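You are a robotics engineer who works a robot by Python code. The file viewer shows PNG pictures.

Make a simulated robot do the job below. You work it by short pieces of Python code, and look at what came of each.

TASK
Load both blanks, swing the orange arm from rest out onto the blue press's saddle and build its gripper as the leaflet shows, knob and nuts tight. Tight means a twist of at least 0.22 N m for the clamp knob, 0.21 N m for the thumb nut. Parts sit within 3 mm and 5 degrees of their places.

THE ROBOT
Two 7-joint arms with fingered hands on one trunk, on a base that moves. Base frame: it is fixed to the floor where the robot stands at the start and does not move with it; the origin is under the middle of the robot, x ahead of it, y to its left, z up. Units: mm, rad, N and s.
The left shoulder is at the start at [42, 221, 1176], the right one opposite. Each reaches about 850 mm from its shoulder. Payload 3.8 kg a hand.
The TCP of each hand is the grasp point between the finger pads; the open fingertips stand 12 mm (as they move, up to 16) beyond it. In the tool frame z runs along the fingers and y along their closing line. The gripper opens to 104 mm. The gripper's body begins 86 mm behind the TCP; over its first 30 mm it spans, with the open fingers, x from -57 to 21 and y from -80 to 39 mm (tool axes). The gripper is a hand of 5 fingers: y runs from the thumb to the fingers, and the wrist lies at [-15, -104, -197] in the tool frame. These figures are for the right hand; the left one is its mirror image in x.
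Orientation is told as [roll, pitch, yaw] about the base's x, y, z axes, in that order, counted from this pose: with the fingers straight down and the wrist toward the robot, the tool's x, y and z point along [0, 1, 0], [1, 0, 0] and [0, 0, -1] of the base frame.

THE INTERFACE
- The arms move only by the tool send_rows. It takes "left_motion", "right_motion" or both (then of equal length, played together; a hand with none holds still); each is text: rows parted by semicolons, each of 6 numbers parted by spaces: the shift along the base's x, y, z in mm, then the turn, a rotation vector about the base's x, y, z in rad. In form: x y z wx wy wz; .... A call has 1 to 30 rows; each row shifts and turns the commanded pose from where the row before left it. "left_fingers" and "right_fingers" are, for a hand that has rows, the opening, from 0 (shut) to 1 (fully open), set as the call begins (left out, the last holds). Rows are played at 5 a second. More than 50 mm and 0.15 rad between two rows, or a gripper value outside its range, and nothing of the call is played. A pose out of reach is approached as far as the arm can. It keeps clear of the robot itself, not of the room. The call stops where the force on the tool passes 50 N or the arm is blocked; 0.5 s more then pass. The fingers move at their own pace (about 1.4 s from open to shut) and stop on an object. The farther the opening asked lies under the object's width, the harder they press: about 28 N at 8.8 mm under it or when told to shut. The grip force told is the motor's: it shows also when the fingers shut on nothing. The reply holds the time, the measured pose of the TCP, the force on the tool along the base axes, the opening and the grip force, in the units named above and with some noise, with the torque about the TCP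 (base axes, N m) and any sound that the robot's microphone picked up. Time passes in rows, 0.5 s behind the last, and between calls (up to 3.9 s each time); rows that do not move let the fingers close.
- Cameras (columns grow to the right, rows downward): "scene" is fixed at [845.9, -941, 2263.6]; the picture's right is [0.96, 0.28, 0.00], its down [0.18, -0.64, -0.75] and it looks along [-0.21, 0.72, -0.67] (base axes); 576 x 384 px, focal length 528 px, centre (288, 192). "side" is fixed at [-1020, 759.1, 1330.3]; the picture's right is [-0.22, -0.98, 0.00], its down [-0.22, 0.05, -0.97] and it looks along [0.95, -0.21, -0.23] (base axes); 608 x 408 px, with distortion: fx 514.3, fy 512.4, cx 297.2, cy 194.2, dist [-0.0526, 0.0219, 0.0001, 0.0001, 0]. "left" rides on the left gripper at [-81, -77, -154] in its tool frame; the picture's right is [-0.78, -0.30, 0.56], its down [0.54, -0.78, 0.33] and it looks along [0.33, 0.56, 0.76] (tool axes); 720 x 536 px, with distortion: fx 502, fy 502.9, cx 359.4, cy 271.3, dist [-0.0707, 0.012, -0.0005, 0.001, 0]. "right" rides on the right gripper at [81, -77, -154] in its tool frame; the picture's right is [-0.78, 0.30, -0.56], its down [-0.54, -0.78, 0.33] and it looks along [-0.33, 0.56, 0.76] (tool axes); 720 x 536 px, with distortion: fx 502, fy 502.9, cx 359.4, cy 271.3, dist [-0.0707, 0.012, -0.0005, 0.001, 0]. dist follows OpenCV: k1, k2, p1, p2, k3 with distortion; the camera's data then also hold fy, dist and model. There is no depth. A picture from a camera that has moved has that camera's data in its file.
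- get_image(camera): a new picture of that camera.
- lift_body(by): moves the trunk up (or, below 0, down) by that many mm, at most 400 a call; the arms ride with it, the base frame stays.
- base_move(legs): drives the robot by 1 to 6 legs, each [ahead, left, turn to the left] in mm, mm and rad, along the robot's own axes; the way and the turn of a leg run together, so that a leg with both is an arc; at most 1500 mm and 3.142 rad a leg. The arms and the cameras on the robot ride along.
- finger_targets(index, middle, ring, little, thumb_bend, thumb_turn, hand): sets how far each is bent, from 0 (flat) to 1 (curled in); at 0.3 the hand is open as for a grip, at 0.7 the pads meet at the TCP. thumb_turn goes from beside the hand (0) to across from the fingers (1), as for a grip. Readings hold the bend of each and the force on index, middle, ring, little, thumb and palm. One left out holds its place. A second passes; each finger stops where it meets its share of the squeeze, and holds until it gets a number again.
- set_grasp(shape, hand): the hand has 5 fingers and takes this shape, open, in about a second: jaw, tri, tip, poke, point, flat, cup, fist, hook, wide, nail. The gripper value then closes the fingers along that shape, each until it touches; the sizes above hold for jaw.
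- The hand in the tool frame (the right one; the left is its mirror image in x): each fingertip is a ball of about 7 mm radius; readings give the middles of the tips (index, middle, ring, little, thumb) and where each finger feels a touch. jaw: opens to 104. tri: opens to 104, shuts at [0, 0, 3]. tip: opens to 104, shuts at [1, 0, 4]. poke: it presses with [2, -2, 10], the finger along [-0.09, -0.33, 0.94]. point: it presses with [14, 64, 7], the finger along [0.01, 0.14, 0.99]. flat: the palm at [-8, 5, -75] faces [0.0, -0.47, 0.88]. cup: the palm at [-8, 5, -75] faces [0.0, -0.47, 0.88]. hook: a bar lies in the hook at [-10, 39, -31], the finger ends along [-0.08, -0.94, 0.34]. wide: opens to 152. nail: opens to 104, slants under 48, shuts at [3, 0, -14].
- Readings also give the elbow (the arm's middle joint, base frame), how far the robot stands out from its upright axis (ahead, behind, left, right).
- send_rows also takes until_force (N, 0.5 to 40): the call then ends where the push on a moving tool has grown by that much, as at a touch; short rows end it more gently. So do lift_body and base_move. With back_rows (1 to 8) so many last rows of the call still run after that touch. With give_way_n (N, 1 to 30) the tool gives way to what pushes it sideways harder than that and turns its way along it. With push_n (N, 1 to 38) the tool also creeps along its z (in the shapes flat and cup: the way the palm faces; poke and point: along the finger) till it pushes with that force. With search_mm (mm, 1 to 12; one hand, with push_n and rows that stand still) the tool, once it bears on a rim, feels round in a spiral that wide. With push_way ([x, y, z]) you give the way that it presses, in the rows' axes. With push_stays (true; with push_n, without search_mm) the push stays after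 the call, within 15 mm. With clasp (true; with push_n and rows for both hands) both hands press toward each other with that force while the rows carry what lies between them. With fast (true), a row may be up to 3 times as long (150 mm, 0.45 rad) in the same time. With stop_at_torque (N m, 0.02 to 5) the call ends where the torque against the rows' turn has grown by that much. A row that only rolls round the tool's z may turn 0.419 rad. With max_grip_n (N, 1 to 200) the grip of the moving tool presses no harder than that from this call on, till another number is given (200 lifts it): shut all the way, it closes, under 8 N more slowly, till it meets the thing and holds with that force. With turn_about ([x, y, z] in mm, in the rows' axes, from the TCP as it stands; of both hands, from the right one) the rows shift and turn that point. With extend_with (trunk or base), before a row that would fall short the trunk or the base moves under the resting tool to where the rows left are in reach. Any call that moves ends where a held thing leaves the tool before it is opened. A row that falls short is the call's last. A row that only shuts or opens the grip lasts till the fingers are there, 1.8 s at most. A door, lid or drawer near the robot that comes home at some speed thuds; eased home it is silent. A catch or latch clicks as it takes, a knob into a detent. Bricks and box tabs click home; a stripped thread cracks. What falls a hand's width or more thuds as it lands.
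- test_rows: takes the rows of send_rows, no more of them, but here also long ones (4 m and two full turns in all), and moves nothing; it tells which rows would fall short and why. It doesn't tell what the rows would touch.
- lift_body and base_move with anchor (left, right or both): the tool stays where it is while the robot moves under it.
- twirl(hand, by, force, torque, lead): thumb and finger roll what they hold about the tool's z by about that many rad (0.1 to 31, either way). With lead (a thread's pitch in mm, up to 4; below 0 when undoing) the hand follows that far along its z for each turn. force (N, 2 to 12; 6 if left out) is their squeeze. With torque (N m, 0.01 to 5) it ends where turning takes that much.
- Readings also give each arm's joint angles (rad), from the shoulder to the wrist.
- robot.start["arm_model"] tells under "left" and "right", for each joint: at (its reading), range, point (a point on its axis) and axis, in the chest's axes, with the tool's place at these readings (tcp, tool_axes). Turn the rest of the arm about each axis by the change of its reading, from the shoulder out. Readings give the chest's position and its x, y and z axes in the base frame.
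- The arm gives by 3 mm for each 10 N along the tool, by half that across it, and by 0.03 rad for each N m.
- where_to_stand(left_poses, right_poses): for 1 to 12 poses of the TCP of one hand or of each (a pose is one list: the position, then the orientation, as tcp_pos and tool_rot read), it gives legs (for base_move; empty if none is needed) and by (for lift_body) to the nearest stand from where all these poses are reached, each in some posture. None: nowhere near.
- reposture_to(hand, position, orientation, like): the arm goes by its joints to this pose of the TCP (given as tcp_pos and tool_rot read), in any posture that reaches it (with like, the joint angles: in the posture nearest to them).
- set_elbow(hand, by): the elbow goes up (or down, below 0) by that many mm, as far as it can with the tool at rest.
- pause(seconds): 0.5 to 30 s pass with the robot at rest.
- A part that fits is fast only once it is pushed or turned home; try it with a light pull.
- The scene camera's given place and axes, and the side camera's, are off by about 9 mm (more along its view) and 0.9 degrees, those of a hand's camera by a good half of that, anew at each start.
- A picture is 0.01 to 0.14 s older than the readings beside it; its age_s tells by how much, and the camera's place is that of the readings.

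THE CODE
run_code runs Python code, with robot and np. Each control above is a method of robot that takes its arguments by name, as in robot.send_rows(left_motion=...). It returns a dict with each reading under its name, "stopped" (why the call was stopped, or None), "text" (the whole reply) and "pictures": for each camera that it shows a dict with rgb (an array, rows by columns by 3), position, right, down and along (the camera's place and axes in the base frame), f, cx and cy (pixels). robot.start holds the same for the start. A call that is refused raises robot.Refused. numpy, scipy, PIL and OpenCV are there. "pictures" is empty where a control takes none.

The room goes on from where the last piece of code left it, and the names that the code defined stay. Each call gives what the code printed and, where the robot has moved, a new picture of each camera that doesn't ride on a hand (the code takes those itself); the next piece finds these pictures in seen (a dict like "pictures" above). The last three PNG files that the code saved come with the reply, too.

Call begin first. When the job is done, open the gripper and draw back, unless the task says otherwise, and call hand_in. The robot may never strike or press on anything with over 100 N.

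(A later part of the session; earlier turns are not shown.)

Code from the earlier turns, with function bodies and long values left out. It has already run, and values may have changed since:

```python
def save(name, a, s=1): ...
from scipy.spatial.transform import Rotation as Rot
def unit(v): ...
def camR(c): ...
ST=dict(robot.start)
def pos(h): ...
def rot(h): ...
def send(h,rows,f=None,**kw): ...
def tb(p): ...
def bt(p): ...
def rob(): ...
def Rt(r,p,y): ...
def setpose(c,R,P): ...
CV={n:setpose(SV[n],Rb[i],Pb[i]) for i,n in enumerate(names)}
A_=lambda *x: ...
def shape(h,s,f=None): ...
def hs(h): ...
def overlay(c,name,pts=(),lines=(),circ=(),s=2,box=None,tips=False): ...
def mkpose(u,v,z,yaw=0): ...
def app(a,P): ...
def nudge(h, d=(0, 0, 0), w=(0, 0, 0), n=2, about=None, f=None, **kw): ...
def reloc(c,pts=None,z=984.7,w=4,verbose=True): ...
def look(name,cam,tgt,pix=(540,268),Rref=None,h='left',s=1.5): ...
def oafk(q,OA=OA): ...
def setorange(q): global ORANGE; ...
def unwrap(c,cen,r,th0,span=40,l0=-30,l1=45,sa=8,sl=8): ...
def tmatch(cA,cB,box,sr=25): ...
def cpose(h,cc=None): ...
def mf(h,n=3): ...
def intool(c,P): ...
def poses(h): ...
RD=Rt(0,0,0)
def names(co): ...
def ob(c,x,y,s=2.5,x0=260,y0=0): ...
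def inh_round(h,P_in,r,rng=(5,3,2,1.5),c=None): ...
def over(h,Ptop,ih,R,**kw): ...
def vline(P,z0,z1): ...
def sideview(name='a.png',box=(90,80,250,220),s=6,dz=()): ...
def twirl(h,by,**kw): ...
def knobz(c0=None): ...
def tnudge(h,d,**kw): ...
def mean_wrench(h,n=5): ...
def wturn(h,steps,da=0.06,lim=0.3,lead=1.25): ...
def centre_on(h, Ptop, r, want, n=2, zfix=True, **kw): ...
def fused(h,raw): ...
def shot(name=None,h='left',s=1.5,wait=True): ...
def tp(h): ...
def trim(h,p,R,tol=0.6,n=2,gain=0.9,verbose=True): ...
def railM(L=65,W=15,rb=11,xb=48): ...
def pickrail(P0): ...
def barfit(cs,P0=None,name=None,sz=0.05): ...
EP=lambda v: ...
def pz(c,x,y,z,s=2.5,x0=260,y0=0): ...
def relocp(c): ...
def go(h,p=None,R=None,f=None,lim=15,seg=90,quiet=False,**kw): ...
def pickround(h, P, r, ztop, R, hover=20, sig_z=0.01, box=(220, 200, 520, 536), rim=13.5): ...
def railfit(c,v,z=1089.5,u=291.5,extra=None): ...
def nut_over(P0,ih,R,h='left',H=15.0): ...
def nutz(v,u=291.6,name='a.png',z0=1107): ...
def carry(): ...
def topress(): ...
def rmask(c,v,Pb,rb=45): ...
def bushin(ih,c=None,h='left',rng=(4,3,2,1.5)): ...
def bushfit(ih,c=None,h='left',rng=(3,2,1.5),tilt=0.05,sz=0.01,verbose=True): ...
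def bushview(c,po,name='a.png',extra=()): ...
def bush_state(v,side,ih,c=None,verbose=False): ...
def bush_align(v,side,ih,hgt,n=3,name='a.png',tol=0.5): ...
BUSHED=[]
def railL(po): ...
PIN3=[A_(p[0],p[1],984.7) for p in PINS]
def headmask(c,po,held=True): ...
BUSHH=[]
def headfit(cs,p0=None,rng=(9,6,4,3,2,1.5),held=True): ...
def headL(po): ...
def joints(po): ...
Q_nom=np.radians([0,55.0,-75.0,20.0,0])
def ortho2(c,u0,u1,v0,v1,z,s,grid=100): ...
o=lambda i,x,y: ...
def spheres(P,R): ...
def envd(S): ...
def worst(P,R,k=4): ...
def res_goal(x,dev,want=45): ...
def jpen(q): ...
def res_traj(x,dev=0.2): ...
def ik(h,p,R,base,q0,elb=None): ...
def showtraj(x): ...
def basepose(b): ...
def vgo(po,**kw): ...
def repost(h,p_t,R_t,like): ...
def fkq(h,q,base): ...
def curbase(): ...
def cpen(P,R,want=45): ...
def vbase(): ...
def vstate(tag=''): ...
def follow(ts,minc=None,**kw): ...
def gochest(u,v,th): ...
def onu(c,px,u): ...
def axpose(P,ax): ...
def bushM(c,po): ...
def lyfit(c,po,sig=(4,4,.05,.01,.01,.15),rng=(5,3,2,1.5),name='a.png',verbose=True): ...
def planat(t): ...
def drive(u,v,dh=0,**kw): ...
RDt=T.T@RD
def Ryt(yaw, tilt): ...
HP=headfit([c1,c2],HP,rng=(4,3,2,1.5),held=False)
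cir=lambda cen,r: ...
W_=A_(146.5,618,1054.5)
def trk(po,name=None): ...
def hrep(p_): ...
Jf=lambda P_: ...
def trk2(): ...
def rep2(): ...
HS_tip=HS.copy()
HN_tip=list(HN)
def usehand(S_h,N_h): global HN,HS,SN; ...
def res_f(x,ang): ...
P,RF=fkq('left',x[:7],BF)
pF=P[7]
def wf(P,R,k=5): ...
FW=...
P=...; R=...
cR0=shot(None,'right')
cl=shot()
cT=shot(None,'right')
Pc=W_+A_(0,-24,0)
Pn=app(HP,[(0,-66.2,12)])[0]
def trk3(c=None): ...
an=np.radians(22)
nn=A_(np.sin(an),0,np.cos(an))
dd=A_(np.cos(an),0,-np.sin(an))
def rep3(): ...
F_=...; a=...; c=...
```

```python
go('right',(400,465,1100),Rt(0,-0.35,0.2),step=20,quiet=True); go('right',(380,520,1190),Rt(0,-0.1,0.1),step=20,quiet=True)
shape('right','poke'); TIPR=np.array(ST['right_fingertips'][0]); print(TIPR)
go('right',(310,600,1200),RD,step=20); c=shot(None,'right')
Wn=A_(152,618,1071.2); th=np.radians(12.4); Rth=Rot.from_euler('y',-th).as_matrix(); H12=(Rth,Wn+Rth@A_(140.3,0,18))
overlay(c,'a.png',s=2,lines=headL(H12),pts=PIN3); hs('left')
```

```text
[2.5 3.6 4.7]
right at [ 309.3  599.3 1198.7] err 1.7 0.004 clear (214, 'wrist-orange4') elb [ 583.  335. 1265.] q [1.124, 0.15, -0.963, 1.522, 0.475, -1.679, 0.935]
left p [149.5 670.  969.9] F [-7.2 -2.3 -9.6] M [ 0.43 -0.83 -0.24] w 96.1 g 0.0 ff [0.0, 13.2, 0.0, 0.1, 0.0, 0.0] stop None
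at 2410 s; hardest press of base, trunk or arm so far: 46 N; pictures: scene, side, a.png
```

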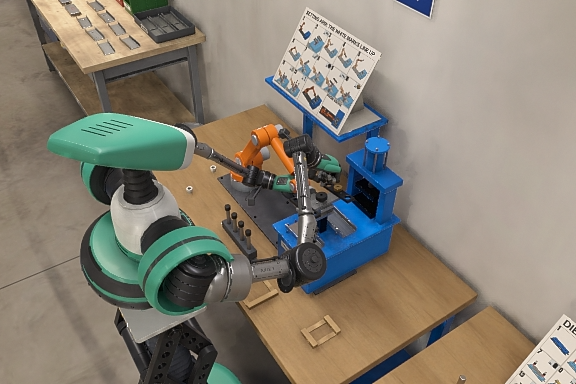

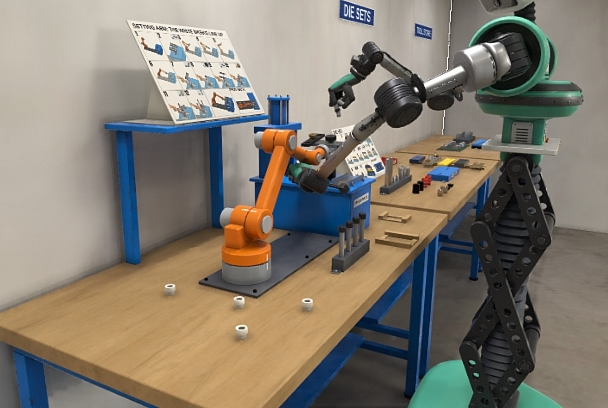

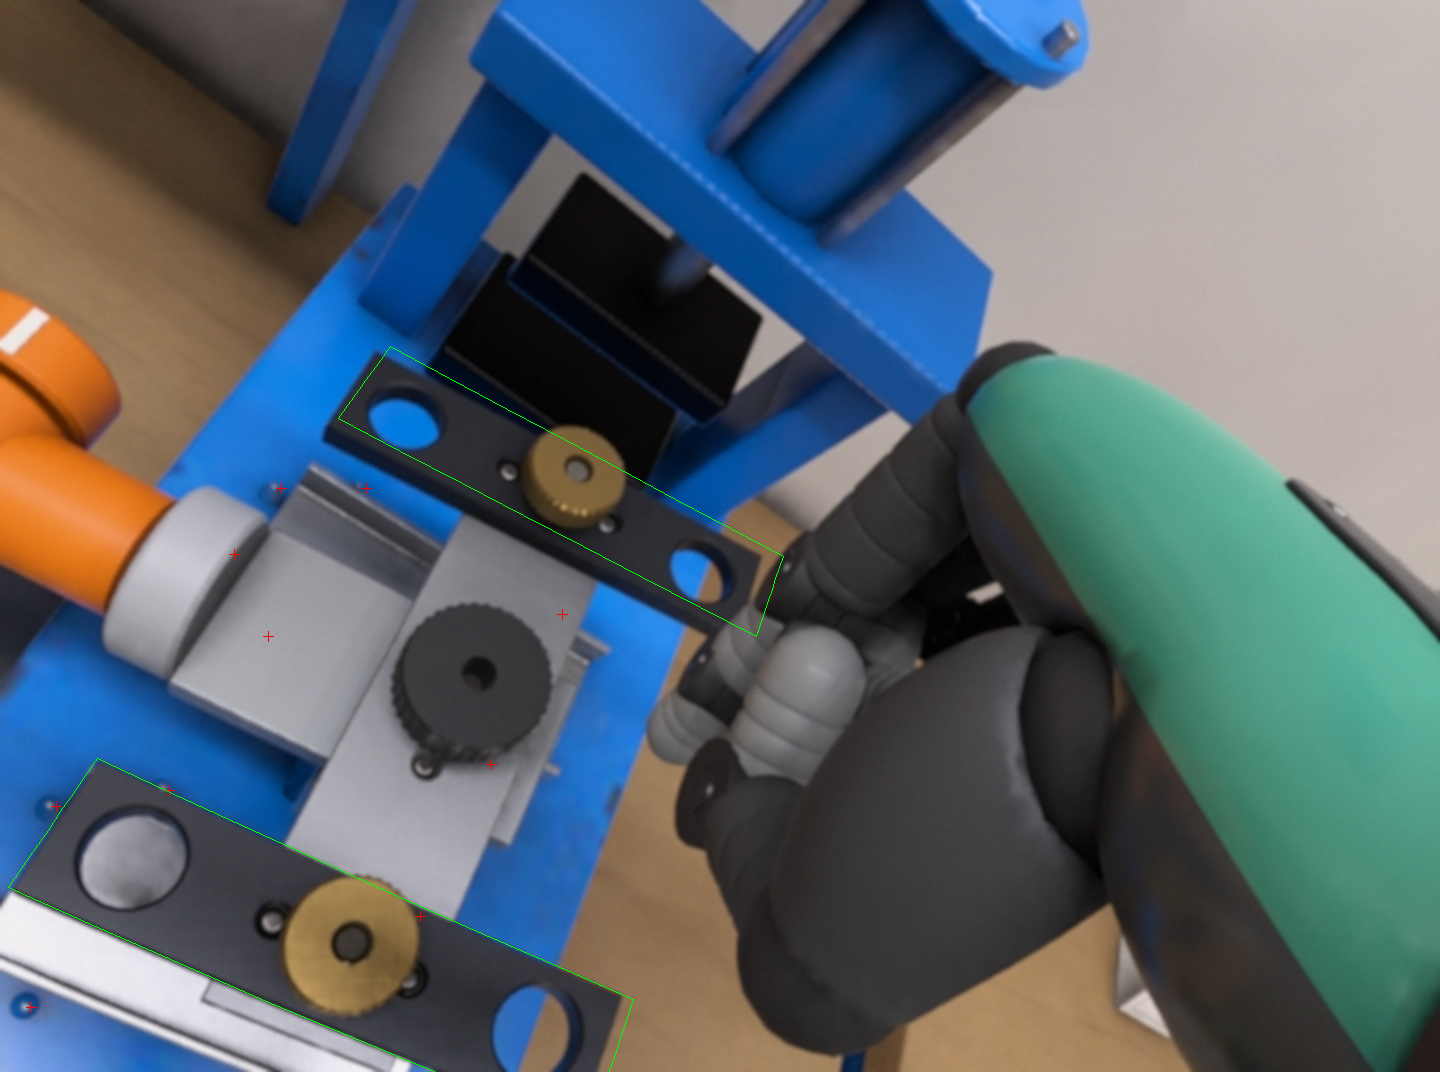

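```python
def shiftcam(c,d): return setpose(dict(c),camR(c),np.array(c['position'])+bt(d))
HR=headfit([c],(H12[0],H12[1]+A_(-3,0,0)),held=False,rng=(7,5,3,2,1.5))
cc_=shiftcam(c,A_(3,1.5,0))
try:
    cc_=reloc(cc_)
except Exception as e: print(e)
HR2=headfit([cc_],H12,held=False,rng=(7,5,3,2,1.5)); print(hrep(HR2))
Pk=app(HR,[(0,0,13.5)])[0]; overlay(c,'a.png',s=3,lines=headL(HR),pts=[Pk,app(HR,[(10,0,13.5)])[0]],box=(0,150,400,536));
```

```text
fit pos [ 283.27  617.89 1115.55] rpy(deg) [ -1.46 -11.78   0.43] n 287 / 552 med 0.31
reloc 3 [-0.05   0.825 -1.069 -0.     0.     0.012] [ 0.3  0.2 -0.3  0.1  0.1 -0.6]
fit pos [ 287.65  618.3  1114.68] rpy(deg) [ -0.19 -10.57   0.35] n 300 / 552 med 0.38
head [ 287.7  618.3 1114.7] pitch -10.6 W [ 153.  1071.3]
at 2410 s; hardest press of base, trunk or arm so far: 46 N; pictures: a.png
```

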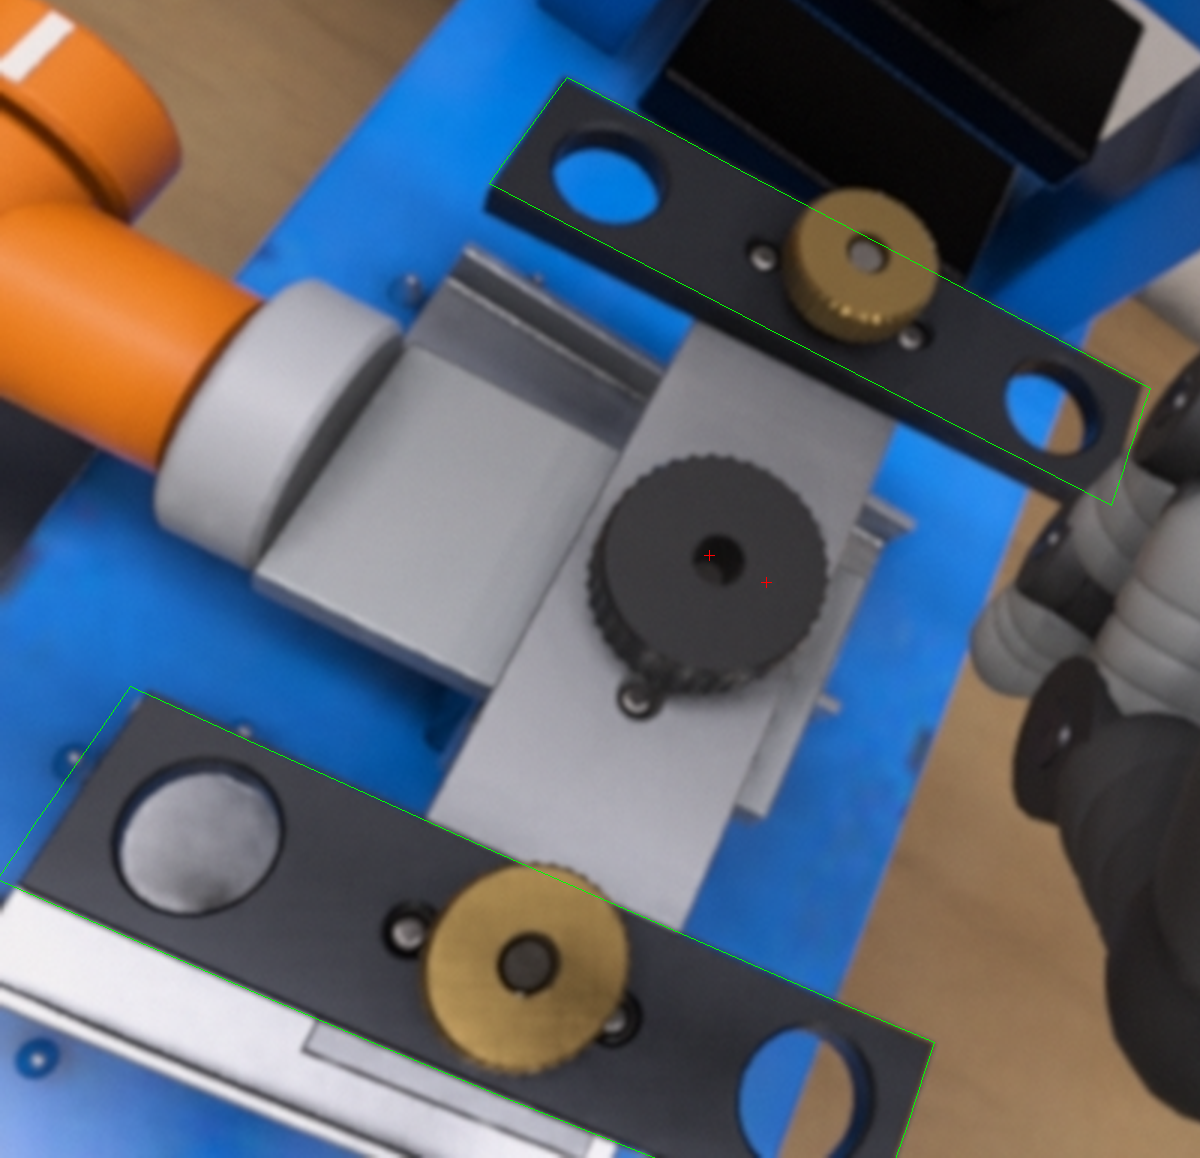

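```python
Wr=A_(149.5,618,1071.3); nH=HR[0][:,2]; bc=app(HR,[(11.5,0,13.5+7.5)])[0]
go('right',bc+nH*25-RDt@TIPR,RD,step=15,quiet=True); go('right',bc+nH*8-RDt@TIPR,RD,step=6)
F0r=mf('right',4)
r=send('right',[np.r_[bt(-nH*1.2),0,0,0]]*14,until_force=1.5); hs('right')
ball=lambda:tb(pos('right')+rot('right')@np.array(ST['right_fingertips'][0]))
def ang():
    b=ball()-Wr; return np.degrees(np.arctan2(b[2],b[0])-np.arcsin(39.2/np.hypot(b[0],b[2])))
print(ball().round(1),ang())
for i in range(20):
    a_=ang(); b=ball()-Wr; t_=unit(A_(b[2],0,-b[0])); stp=2.2 if a_>2.0 else 1.0
    r=nudge('right',t_*stp,n=2); F_=tb(ST['right_force'])-F0r
    print(ball().round(1),'ang %.1f'%ang(),'F',F_.round(1),ST['right_finger forces'][0],'left F',tb(ST['left_force']).round(1),tb(pos('left')).round(1))
    if r['stopped'] or np.linalg.norm(F_)>9.5: break
c=shot(None,'right'); overlay(c,'a.png',s=2,pts=PIN3);
```

```text
right at [ 290.2  615.7 1149. ] err 2.2 0.006 clear (161, 'wrist-orange4') elb [ 568.  328. 1253.] q [1.075, 0.099, -1.009, 1.398, 0.412, -1.55, 0.948]
right p [ 296.7  616.6 1132.7] F [-0.6  0.7  0. ] M [-0.01  0.04 -0.01] w 0.0 g 0.1 ff [0.2, 0.1, 0.0, 0.0, 0.0, 0.0] stop None
[ 295.   618.  1130.3] 7.617188061864063
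[ 293.8  618.1 1127.1] ang 6.5 F [0.8 0.2 0.7] 0.5 left F [ -8.9  -1.9 -11. ] [149.6 670.1 969.4]
[ 295.9  618.7 1125.6] ang 5.8 F [ 0.8 -0.2  0.4] 0.0 left F [ -8.   -1.6 -11.1] [149.6 670.1 969.4]
[ 296.6  615.4 1125.8] ang 5.9 F [ 0.4 -0.4 -0.2] 0.0 left F [ -8.4  -0.8 -11.8] [148.5 669.8 969.2]
[ 295.3  615.1 1122.4] ang 4.6 F [-0.4  0.   0.4] 0.0 left F [ -8.7  -1.7 -12. ] [148.5 669.8 969.1]
[ 297.8  617.8 1120.6] ang 3.9 F [-0.7 -0.2  0.7] 0.3 left F [ -7.9  -0.9 -11.4] [148.5 669.8 969.1]
[ 298.4  616.4 1118.5] ang 3.1 F [0.2 0.7 1. ] 0.3 left F [ -7.7  -1.9 -11.7] [148.5 669.8 969.1]
[ 298.5  617.2 1115.6] ang 2.0 F [-0.3 -0.5  0.5] 0.0 left F [ -8.1  -1.4 -12.8] [148.5 669.8 969.1]
[ 298.7  616.6 1116.1] ang 2.1 F [0.1 1.  0.2] 0.1 left F [ -8.1  -0.  -12.6] [148.6 669.8 969. ]
[ 300.6  619.2 1113.4] ang 1.1 F [0.4 0.5 1.5] 1.5 left F [ -8.    0.8 -12.9] [148.5 669.7 969. ]
[ 299.6  617.7 1112.5] ang 0.8 F [-0.4 -0.7  0.9] 1.2 left F [ -8.3  -0.4 -11.9] [148.6 669.8 968.9]
[ 300.7  617.1 1113.1] ang 1.0 F [-1.1  0.1  1.6] 2.0 left F [ -7.6   0.2 -12.6] [148.6 669.8 968.9]
[ 299.7  614.2 1113. ] ang 1.0 F [-1.2  0.5  6.1] 5.8 left F [ -8.6   0.7 -13.7] [148.6 669.6 968.8]
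[ 300.4  614.9 1112.6] ang 0.8 F [-0.7 -1.3  6.4] 5.7 left F [ -8.    0.2 -14.7] [148.6 670.3 969.1]
[ 300.4  614.4 1112.6] ang 0.8 F [-2.  -0.4  8.7] 8.4 left F [ -7.4   0.9 -13.6] [148.7 670.2 969.1]
[ 300.4  614.6 1112.6] ang 0.8 F [-2.8 -0.9  8.2] 9.1 left F [ -8.1   1.6 -13.3] [148.7 670.2 969.1]
[ 300.4  614.6 1112.7] ang 0.8 F [-3.1  0.   9.3] 10.1 left F [ -7.1   1.3 -13.9] [148.6 670.2 969.1]
at 2430 s; hardest press of base, trunk or arm so far: 46 N; pictures: scene, side, a.png
```

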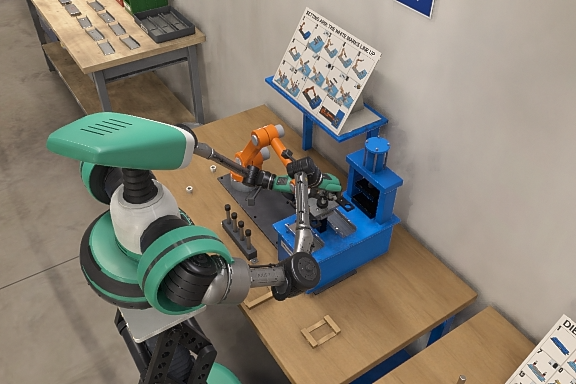

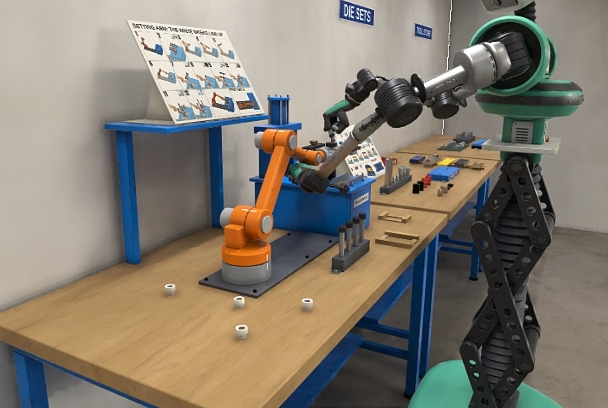

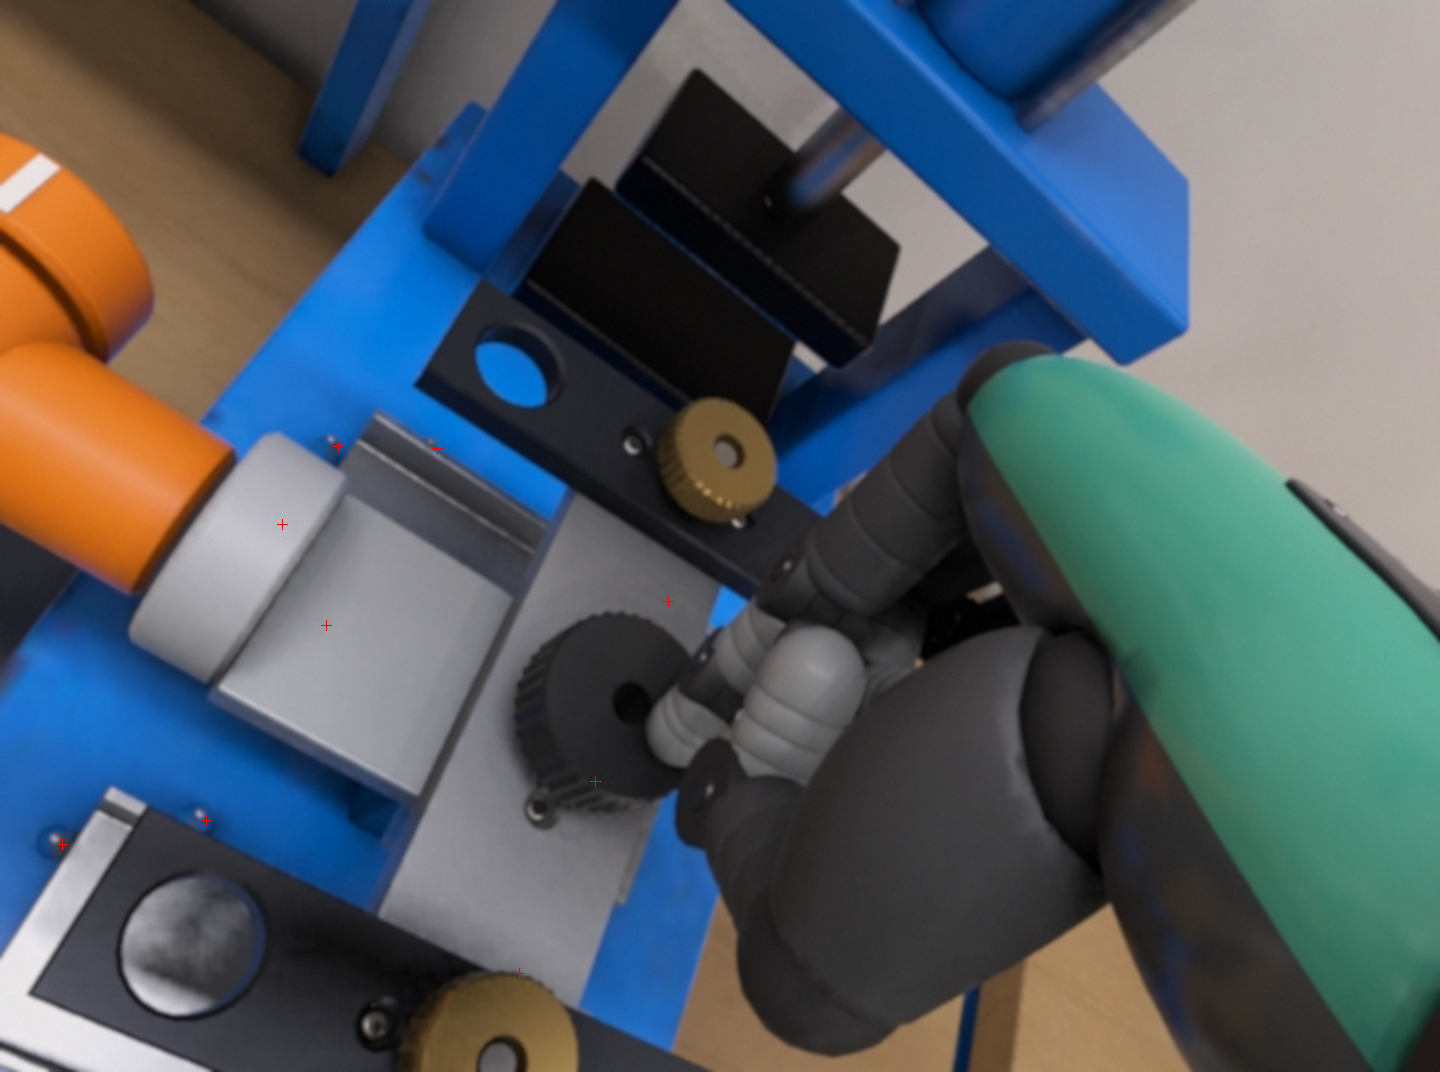

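```python
nudge('right',(-1.5,0,6),n=3); nudge('right',(0,0,70),n=6); hs('right')
go('right',(450,520,1220),RD,step=25,quiet=True); shape('right','fist'); b=rob()[0]; go('right',(b[0]+350,b[1]+335,1250),RD,step=30,quiet=True)
for i in range(3): r=nudge('left',-nn*4,n=2); hs('left')
r=nudge('left',-nn*14,n=5); hs('left')
Qs=Q_nom.copy(); setorange(Qs); Q=Q_nom.copy()
for i,p_ in enumerate([FW[6]+A_(0,0,8),FW[5]+A_(0,0,8),FW[4]+A_(0,0,6),FW[3],FW[2],FW[1],FW[0]]):
    r=vgo((RF,p_),until_force=3); P,R=vstate(i); assert not r['stopped']
```

```text
right p [ 302.6  616.8 1184. ] F [ 0.8 -0.3  1.1] M [-0.01 -0.01  0.  ] w 0.0 g 0.1 ff [0.0, 0.0, 0.0, 0.0, 0.1, 0.1] stop None
left p [148.6 671.  969.2] F [-6.2 -0.9 -4.8] M [ 0.17 -0.58 -0.2 ] w 96.1 g 0.2 ff [0.0, 7.9, 0.0, 0.0, 0.1, 0.0] stop None
left p [148.7 670.6 967.7] F [-1.4 -1.2 -2. ] M [ 0.1  -0.22 -0.06] w 96.1 g 0.0 ff [0.1, 2.7, 0.0, 0.0, 0.1, 0.0] stop None
left p [148.9 671.2 962.3] F [-0.2 -0.2 -0.4] M [ 0.    0.03 -0.03] w 96.1 g 0.0 ff [0.0, 0.0, 0.1, 0.0, 0.0, 0.1] stop None
left p [143.7 671.3 949.2] F [ 0.5  0.5 -0.9] M [-0.01  0.02 -0.02] w 96.1 g 0.1 ff [0.0, 0.0, 0.0, 0.1, 0.1, 0.1] stop None
0 [ 1.1   0.68 -2.06  0.84  0.92  0.87  0.31] tcp [120. 653. 953.] el [ -42.  279. 1259.] cz 1381 [(24, 'h2-or3'), (29, 'h1-or3'), (32, 'l3-or3')] [ 0.  0. -0.] None
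1 [ 1.15  0.82 -2.1   1.03  0.95  0.86  0.22] tcp [ 99. 625. 961.] el [ -76.  262. 1278.] cz 1379 [(30, 'l3-or3'), (33, 'h2-or3'), (33, 'f8-or3')] [-1. -0.  0.] None
2 [ 1.15  0.97 -2.09  1.21  0.92  0.85  0.15] tcp [ 81. 585. 965.] el [-105.  234. 1290.] cz 1379 [(46, 'cam-plung'), (49, 'l3-or3'), (51, 'f8-or3')] [-0.  0.  1.] None
3 [ 1.18  1.11 -2.12  1.42  0.93  0.83  0.05] tcp [ 77. 540. 975.] el [-130.  204. 1307.] cz 1380 [(67, 'th2-plung'), (68, 'th1-plung'), (70, 'wr6-plung')] [ 0.  1. -0.] None
4 [ 1.22  1.3  -2.12  1.65  0.87  0.76  0.02] tcp [  75.  500. 1005.] el [-155.  161. 1330.] cz 1380 [(81, 'th3-plung'), (83, 'th2-plung'), (83, 'th5-plung')] [-1.  0. -1.] None
5 [ 1.29  1.5  -2.09  1.87  0.75  0.65  0.08] tcp [  77.  471. 1052.] el [-170.  110. 1353.] cz 1380 [(96, 'l3-or2'), (98, 'l2-or2'), (98, 'l1-or2')] [1. 0. 0.] None
6 [ 1.35  1.64 -1.98  2.02  0.55  0.53  0.33] tcp [  78.  471. 1112.] el [-174.   73. 1367.] cz 1380 [(87, 'l2-or2'), (93, 'l1-or2'), (100, 'l3-or2')] [-0.  1. -0.] None
at 2463 s; hardest press of base, trunk or arm so far: 46 N; pictures: scene, side
```

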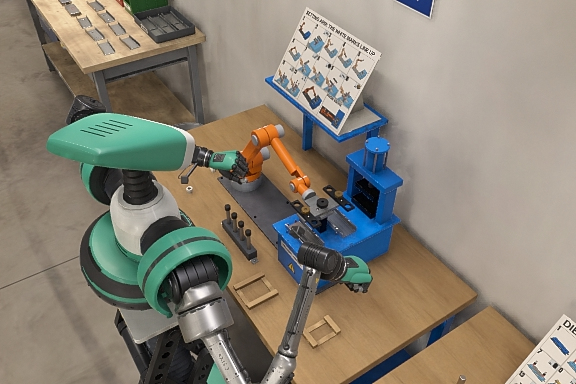

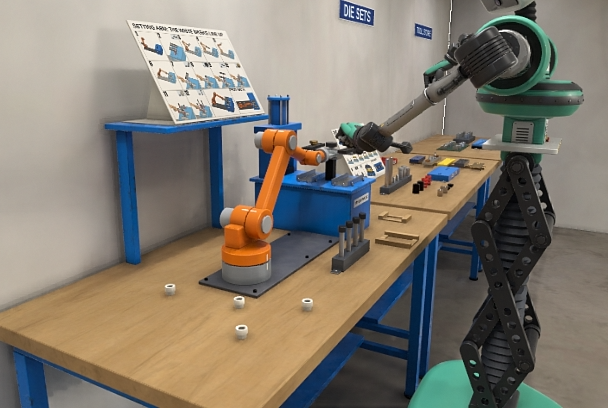

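```python
import inspect, linecache
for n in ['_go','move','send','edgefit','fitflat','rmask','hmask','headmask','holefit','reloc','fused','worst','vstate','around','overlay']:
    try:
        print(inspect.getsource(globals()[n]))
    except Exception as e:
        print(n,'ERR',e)
hs('left'); hs('right'); print(rob())
print(BUSHED,BUSHH)
ks=sorted([k for k in linecache.cache if k.startswith('code')],key=lambda k:int(k[4:]))
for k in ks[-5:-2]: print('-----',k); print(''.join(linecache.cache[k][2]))
```

```text
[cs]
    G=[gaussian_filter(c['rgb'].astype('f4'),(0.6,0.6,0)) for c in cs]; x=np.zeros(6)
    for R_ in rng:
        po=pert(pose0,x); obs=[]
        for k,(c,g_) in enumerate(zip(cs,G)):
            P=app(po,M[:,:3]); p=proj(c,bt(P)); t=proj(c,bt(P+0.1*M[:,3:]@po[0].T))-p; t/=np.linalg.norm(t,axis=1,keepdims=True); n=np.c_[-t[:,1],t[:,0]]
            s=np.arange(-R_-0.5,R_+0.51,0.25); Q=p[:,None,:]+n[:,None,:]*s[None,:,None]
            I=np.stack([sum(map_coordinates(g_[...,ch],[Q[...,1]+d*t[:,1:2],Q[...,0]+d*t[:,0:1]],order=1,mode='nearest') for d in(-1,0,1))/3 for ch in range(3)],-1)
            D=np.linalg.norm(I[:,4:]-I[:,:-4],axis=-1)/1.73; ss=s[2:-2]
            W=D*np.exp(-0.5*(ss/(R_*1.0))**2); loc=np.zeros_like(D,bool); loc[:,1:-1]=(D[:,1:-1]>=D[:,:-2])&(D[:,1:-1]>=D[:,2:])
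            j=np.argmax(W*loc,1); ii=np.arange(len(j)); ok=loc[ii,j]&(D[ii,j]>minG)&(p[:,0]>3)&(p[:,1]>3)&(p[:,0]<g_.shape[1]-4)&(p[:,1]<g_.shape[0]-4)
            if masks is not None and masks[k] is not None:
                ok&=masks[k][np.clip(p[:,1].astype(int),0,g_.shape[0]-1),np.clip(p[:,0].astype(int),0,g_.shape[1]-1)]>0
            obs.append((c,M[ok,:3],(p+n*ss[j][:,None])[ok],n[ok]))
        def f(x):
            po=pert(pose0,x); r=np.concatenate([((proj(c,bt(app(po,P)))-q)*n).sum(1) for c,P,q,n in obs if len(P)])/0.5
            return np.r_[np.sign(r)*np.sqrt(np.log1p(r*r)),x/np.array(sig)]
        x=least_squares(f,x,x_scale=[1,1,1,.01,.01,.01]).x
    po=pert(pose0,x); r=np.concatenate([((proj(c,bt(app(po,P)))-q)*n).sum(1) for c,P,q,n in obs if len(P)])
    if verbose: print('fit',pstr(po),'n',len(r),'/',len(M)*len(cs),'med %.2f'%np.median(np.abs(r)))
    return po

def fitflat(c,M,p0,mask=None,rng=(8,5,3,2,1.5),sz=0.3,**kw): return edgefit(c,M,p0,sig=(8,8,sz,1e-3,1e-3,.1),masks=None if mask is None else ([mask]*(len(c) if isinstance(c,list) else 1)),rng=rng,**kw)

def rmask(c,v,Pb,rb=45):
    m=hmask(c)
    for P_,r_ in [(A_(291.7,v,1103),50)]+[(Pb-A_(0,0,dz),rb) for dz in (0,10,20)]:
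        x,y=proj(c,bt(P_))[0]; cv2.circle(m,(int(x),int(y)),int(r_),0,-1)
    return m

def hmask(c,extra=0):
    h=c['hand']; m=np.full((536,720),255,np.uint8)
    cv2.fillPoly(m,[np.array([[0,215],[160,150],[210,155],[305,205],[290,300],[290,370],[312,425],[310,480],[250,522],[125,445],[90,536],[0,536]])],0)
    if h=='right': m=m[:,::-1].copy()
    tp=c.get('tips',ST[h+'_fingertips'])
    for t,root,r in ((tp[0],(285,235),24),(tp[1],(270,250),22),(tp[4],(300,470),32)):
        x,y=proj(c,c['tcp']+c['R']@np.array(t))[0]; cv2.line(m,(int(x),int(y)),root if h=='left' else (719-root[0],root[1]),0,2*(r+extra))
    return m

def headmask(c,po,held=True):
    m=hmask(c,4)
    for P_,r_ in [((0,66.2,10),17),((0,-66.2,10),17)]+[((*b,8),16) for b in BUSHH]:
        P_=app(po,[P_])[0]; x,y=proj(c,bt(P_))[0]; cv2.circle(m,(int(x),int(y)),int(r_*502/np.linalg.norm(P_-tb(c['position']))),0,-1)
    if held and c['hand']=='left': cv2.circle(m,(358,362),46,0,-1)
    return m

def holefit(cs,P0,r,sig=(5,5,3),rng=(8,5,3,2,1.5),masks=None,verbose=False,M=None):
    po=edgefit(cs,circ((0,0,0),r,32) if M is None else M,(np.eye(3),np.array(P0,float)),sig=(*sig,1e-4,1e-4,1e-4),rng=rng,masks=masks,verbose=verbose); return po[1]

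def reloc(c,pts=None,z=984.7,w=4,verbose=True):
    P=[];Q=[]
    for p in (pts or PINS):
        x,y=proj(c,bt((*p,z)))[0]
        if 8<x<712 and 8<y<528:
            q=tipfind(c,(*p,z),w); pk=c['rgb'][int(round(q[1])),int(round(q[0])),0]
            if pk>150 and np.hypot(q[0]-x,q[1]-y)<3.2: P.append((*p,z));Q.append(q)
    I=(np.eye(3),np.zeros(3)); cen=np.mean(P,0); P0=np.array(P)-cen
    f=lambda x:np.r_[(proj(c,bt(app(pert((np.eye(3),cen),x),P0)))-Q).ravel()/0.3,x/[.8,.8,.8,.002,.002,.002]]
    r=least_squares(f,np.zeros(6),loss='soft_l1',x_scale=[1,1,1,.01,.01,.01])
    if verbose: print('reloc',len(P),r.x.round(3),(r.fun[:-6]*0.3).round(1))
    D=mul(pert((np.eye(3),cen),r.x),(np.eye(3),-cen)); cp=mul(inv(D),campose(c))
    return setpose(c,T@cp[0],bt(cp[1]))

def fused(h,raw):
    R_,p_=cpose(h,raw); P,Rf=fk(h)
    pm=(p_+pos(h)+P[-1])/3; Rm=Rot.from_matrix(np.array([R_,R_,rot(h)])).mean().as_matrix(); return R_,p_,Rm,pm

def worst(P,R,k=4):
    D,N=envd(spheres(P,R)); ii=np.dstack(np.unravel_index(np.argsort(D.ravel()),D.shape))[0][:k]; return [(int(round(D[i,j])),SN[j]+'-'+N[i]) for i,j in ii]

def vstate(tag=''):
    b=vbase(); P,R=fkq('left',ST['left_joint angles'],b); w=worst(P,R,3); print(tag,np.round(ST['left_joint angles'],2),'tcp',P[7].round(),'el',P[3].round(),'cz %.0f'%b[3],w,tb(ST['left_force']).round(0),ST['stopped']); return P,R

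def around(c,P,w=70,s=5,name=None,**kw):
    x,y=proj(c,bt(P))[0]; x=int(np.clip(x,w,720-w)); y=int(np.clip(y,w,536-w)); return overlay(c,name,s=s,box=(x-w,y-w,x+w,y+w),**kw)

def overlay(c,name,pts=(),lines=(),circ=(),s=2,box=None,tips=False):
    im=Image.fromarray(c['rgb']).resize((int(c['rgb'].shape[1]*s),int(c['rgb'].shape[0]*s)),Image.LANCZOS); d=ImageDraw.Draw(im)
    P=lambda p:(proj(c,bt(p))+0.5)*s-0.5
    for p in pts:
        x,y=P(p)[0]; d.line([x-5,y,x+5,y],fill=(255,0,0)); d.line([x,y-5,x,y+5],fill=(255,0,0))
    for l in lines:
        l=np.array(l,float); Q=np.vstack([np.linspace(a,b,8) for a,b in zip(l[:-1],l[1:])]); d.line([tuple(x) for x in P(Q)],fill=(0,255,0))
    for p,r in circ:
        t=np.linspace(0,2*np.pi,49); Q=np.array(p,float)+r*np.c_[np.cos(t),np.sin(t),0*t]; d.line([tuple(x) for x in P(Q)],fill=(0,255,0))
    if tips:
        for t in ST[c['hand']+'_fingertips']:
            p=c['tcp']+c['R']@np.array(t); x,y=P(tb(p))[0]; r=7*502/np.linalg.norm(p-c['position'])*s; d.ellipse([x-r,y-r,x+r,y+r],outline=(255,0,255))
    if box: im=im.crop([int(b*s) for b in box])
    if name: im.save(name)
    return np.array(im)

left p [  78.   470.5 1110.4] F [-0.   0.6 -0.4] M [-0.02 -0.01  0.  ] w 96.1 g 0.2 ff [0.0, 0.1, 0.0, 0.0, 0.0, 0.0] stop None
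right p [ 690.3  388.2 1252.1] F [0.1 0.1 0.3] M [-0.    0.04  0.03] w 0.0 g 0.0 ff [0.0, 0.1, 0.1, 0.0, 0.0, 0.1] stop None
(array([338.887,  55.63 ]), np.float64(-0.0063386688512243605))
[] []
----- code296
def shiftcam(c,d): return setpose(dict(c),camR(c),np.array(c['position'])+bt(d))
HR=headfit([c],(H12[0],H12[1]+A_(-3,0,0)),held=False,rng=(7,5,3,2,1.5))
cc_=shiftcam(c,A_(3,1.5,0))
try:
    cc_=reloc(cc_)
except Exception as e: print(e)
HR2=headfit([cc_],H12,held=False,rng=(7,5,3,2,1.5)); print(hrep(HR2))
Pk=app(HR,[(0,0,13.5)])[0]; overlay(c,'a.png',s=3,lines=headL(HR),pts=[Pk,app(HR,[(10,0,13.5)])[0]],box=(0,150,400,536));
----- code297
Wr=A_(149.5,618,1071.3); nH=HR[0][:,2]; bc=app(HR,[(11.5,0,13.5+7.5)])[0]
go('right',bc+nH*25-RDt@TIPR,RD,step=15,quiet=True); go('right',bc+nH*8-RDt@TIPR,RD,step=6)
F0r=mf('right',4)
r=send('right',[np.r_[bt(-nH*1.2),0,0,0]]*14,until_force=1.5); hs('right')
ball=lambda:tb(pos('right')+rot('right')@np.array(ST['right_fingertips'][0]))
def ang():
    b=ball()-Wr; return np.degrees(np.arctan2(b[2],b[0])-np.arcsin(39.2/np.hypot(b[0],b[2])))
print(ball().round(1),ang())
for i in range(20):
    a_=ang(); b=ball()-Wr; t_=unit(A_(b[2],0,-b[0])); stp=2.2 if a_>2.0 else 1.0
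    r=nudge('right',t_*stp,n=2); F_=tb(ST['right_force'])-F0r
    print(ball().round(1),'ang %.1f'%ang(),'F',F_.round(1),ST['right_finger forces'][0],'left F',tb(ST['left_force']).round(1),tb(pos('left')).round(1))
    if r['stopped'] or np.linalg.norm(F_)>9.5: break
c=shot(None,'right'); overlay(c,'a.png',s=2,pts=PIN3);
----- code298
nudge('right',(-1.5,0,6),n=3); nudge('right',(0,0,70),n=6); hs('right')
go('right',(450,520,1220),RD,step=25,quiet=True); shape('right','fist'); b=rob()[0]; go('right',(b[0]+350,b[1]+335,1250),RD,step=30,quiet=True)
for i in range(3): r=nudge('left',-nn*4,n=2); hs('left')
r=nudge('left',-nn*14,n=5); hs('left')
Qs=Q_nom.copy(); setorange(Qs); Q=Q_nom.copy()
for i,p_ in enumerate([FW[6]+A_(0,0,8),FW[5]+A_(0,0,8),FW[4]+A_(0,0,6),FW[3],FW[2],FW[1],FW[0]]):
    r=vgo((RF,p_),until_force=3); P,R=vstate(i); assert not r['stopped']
at 2463 s; hardest press of base, trunk or arm so far: 46 N; pictures: none, as the robot has not moved
```

```python
go('left',(78,455,1170),None,step=15,quiet=True); hs('left')
go('left',(100,470,1220),RD,step=15,quiet=True); hs('left'); print(np.round(ST['left_joint angles'],2))
shape('left','tri',0.45); usehand(HS_tip,HN_tip)
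cs=[]
for p in [(170,600,1220),(250,570,1195)]:
    go('left',p,RD,step=20,quiet=True); hs('left'); cs.append(reloc(dict(shot())))
HP=headfit(cs,mkpose(291.8,619.8,1089.5),held=False); print(hrep(HP), np.degrees(Rot.from_matrix(HP[0]).as_euler('xyz')).round(2))
overlay(cs[0],'a.png',s=2,lines=headL(HP)); overlay(cs[1],'b.png',s=2,lines=headL(HP));
```

```text
left p [  76.1  453.8 1169.6] F [ 0.3 -0.3 -0.1] M [-0.01  0.02 -0.02] w 96.1 g 0.1 ff [0.0, 0.0, 0.0, 0.0, 0.0, 0.1] stop None
left p [ 100.   470.4 1220. ] F [-0.3  1.2  0.2] M [0.04 0.02 0.01] w 96.1 g 0.0 ff [0.0, 0.0, 0.0, 0.0, 0.0, 0.0] stop None
[-0.18  2.29  0.16  2.32  1.37 -0.68  1.23]
left p [ 169.9  599.5 1219.2] F [ 0.9 -0.9  0.3] M [-0.02 -0.01  0.02] w 47.4 g 0.1 ff [0.0, 0.0, 0.0, 0.1, 0.0, 0.0] stop None
reloc 6 [-0.626 -0.311 -0.034  0.    -0.     0.001] [-0.2 -0.1  0.1 -0.1  1.4 -0.6  0.1  0.1 -0.  -0.  -0.5  0.4]
left p [ 249.4  570.2 1195.9] F [ 0.4 -0.6  0.1] M [0.04 0.   0.01] w 47.4 g 0.1 ff [0.0, 0.1, 0.0, 0.0, 0.1, 0.1] stop None
reloc 6 [-0.458 -0.916 -0.614 -0.001 -0.     0.002] [ 0.1 -0.1 -0.1 -0.  -0.2 -0.1  0.   0.1 -0.1  0.1  0.3 -0.1]
fit pos [ 292.21  618.87 1089.28] rpy(deg) [-0.01 -1.01  0.96] n 677 / 1104 med 0.45
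head [ 292.2  618.9 1089.3] pitch -1.0 W [ 152.3 1068.8] [-0.01 -1.01  0.96]
at 2477 s; hardest press of base, trunk or arm so far: 46 N; pictures: scene, side, a.png, b.png
```

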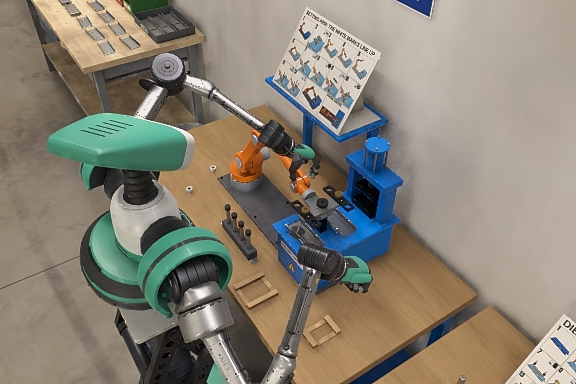

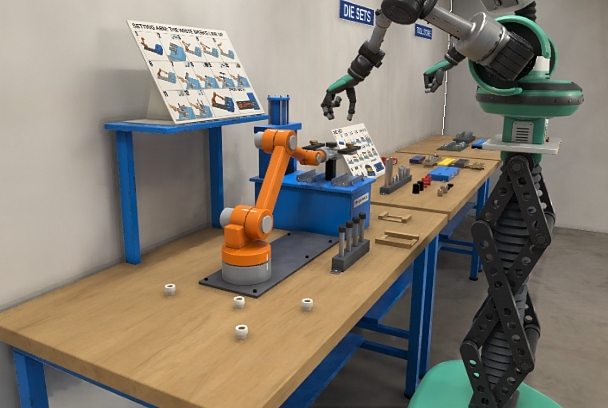

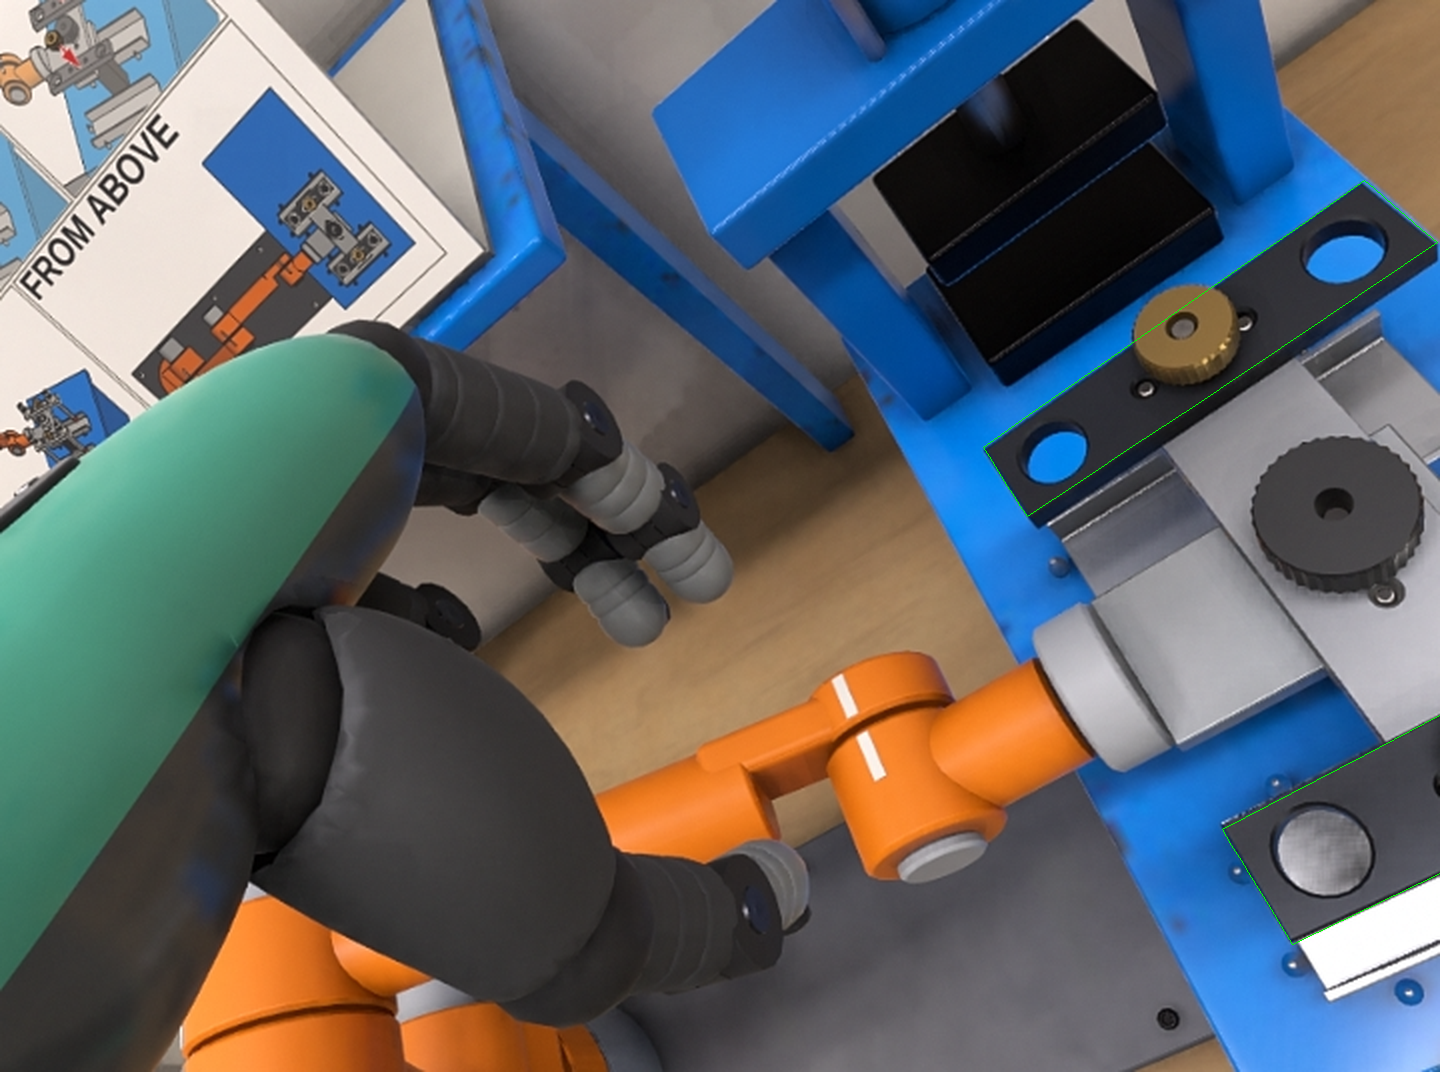

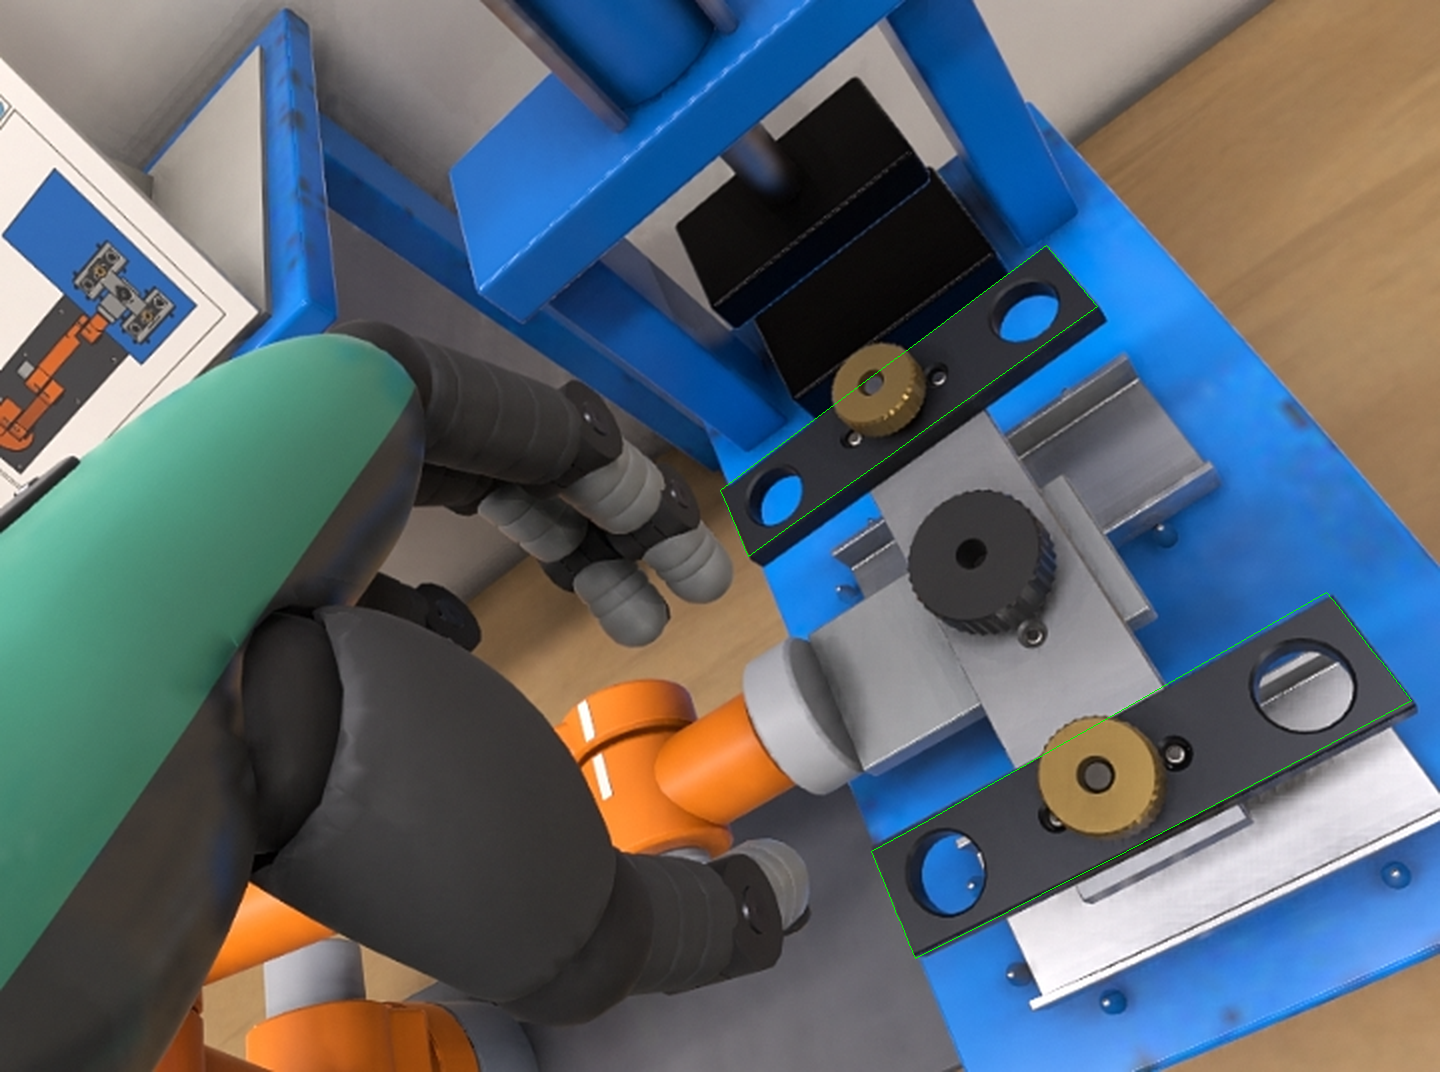

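```python
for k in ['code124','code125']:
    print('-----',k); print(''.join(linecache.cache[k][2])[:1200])
k=oafk(Q_nom); print(k['W'],k['E'])
cm=CV['mw']; print(tb(cm['position']),tb(cm['tcp']))
im0=unwrap(cm,k['W'],24.3,90,l0=-30,l1=45)
im1=unwrap(cs[0],k['W'],24.3,90,l0=-30,l1=45)
im2=unwrap(CV['me'],k['E'],33,90,l0=-45,l1=45)
save('a.png',np.hstack([im0,im1])); save('b.png',im2)
```

```text
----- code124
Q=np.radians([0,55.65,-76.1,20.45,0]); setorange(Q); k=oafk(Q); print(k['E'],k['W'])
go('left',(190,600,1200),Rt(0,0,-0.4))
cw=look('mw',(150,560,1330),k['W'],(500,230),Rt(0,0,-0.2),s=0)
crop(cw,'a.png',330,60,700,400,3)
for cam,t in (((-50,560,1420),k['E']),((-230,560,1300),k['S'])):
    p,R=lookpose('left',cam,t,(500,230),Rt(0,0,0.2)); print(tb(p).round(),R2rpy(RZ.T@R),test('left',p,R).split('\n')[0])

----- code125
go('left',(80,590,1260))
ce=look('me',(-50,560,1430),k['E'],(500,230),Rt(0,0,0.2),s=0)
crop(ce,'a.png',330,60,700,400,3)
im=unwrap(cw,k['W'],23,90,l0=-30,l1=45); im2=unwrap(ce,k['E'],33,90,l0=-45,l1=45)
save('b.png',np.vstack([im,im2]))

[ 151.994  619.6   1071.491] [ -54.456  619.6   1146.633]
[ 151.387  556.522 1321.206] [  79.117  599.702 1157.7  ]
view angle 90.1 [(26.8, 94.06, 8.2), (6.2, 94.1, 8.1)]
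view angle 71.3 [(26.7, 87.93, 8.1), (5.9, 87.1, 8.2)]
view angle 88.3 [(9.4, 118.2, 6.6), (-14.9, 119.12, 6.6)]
at 2477 s; hardest press of base, trunk or arm so far: 46 N; pictures: a.png, b.png
```

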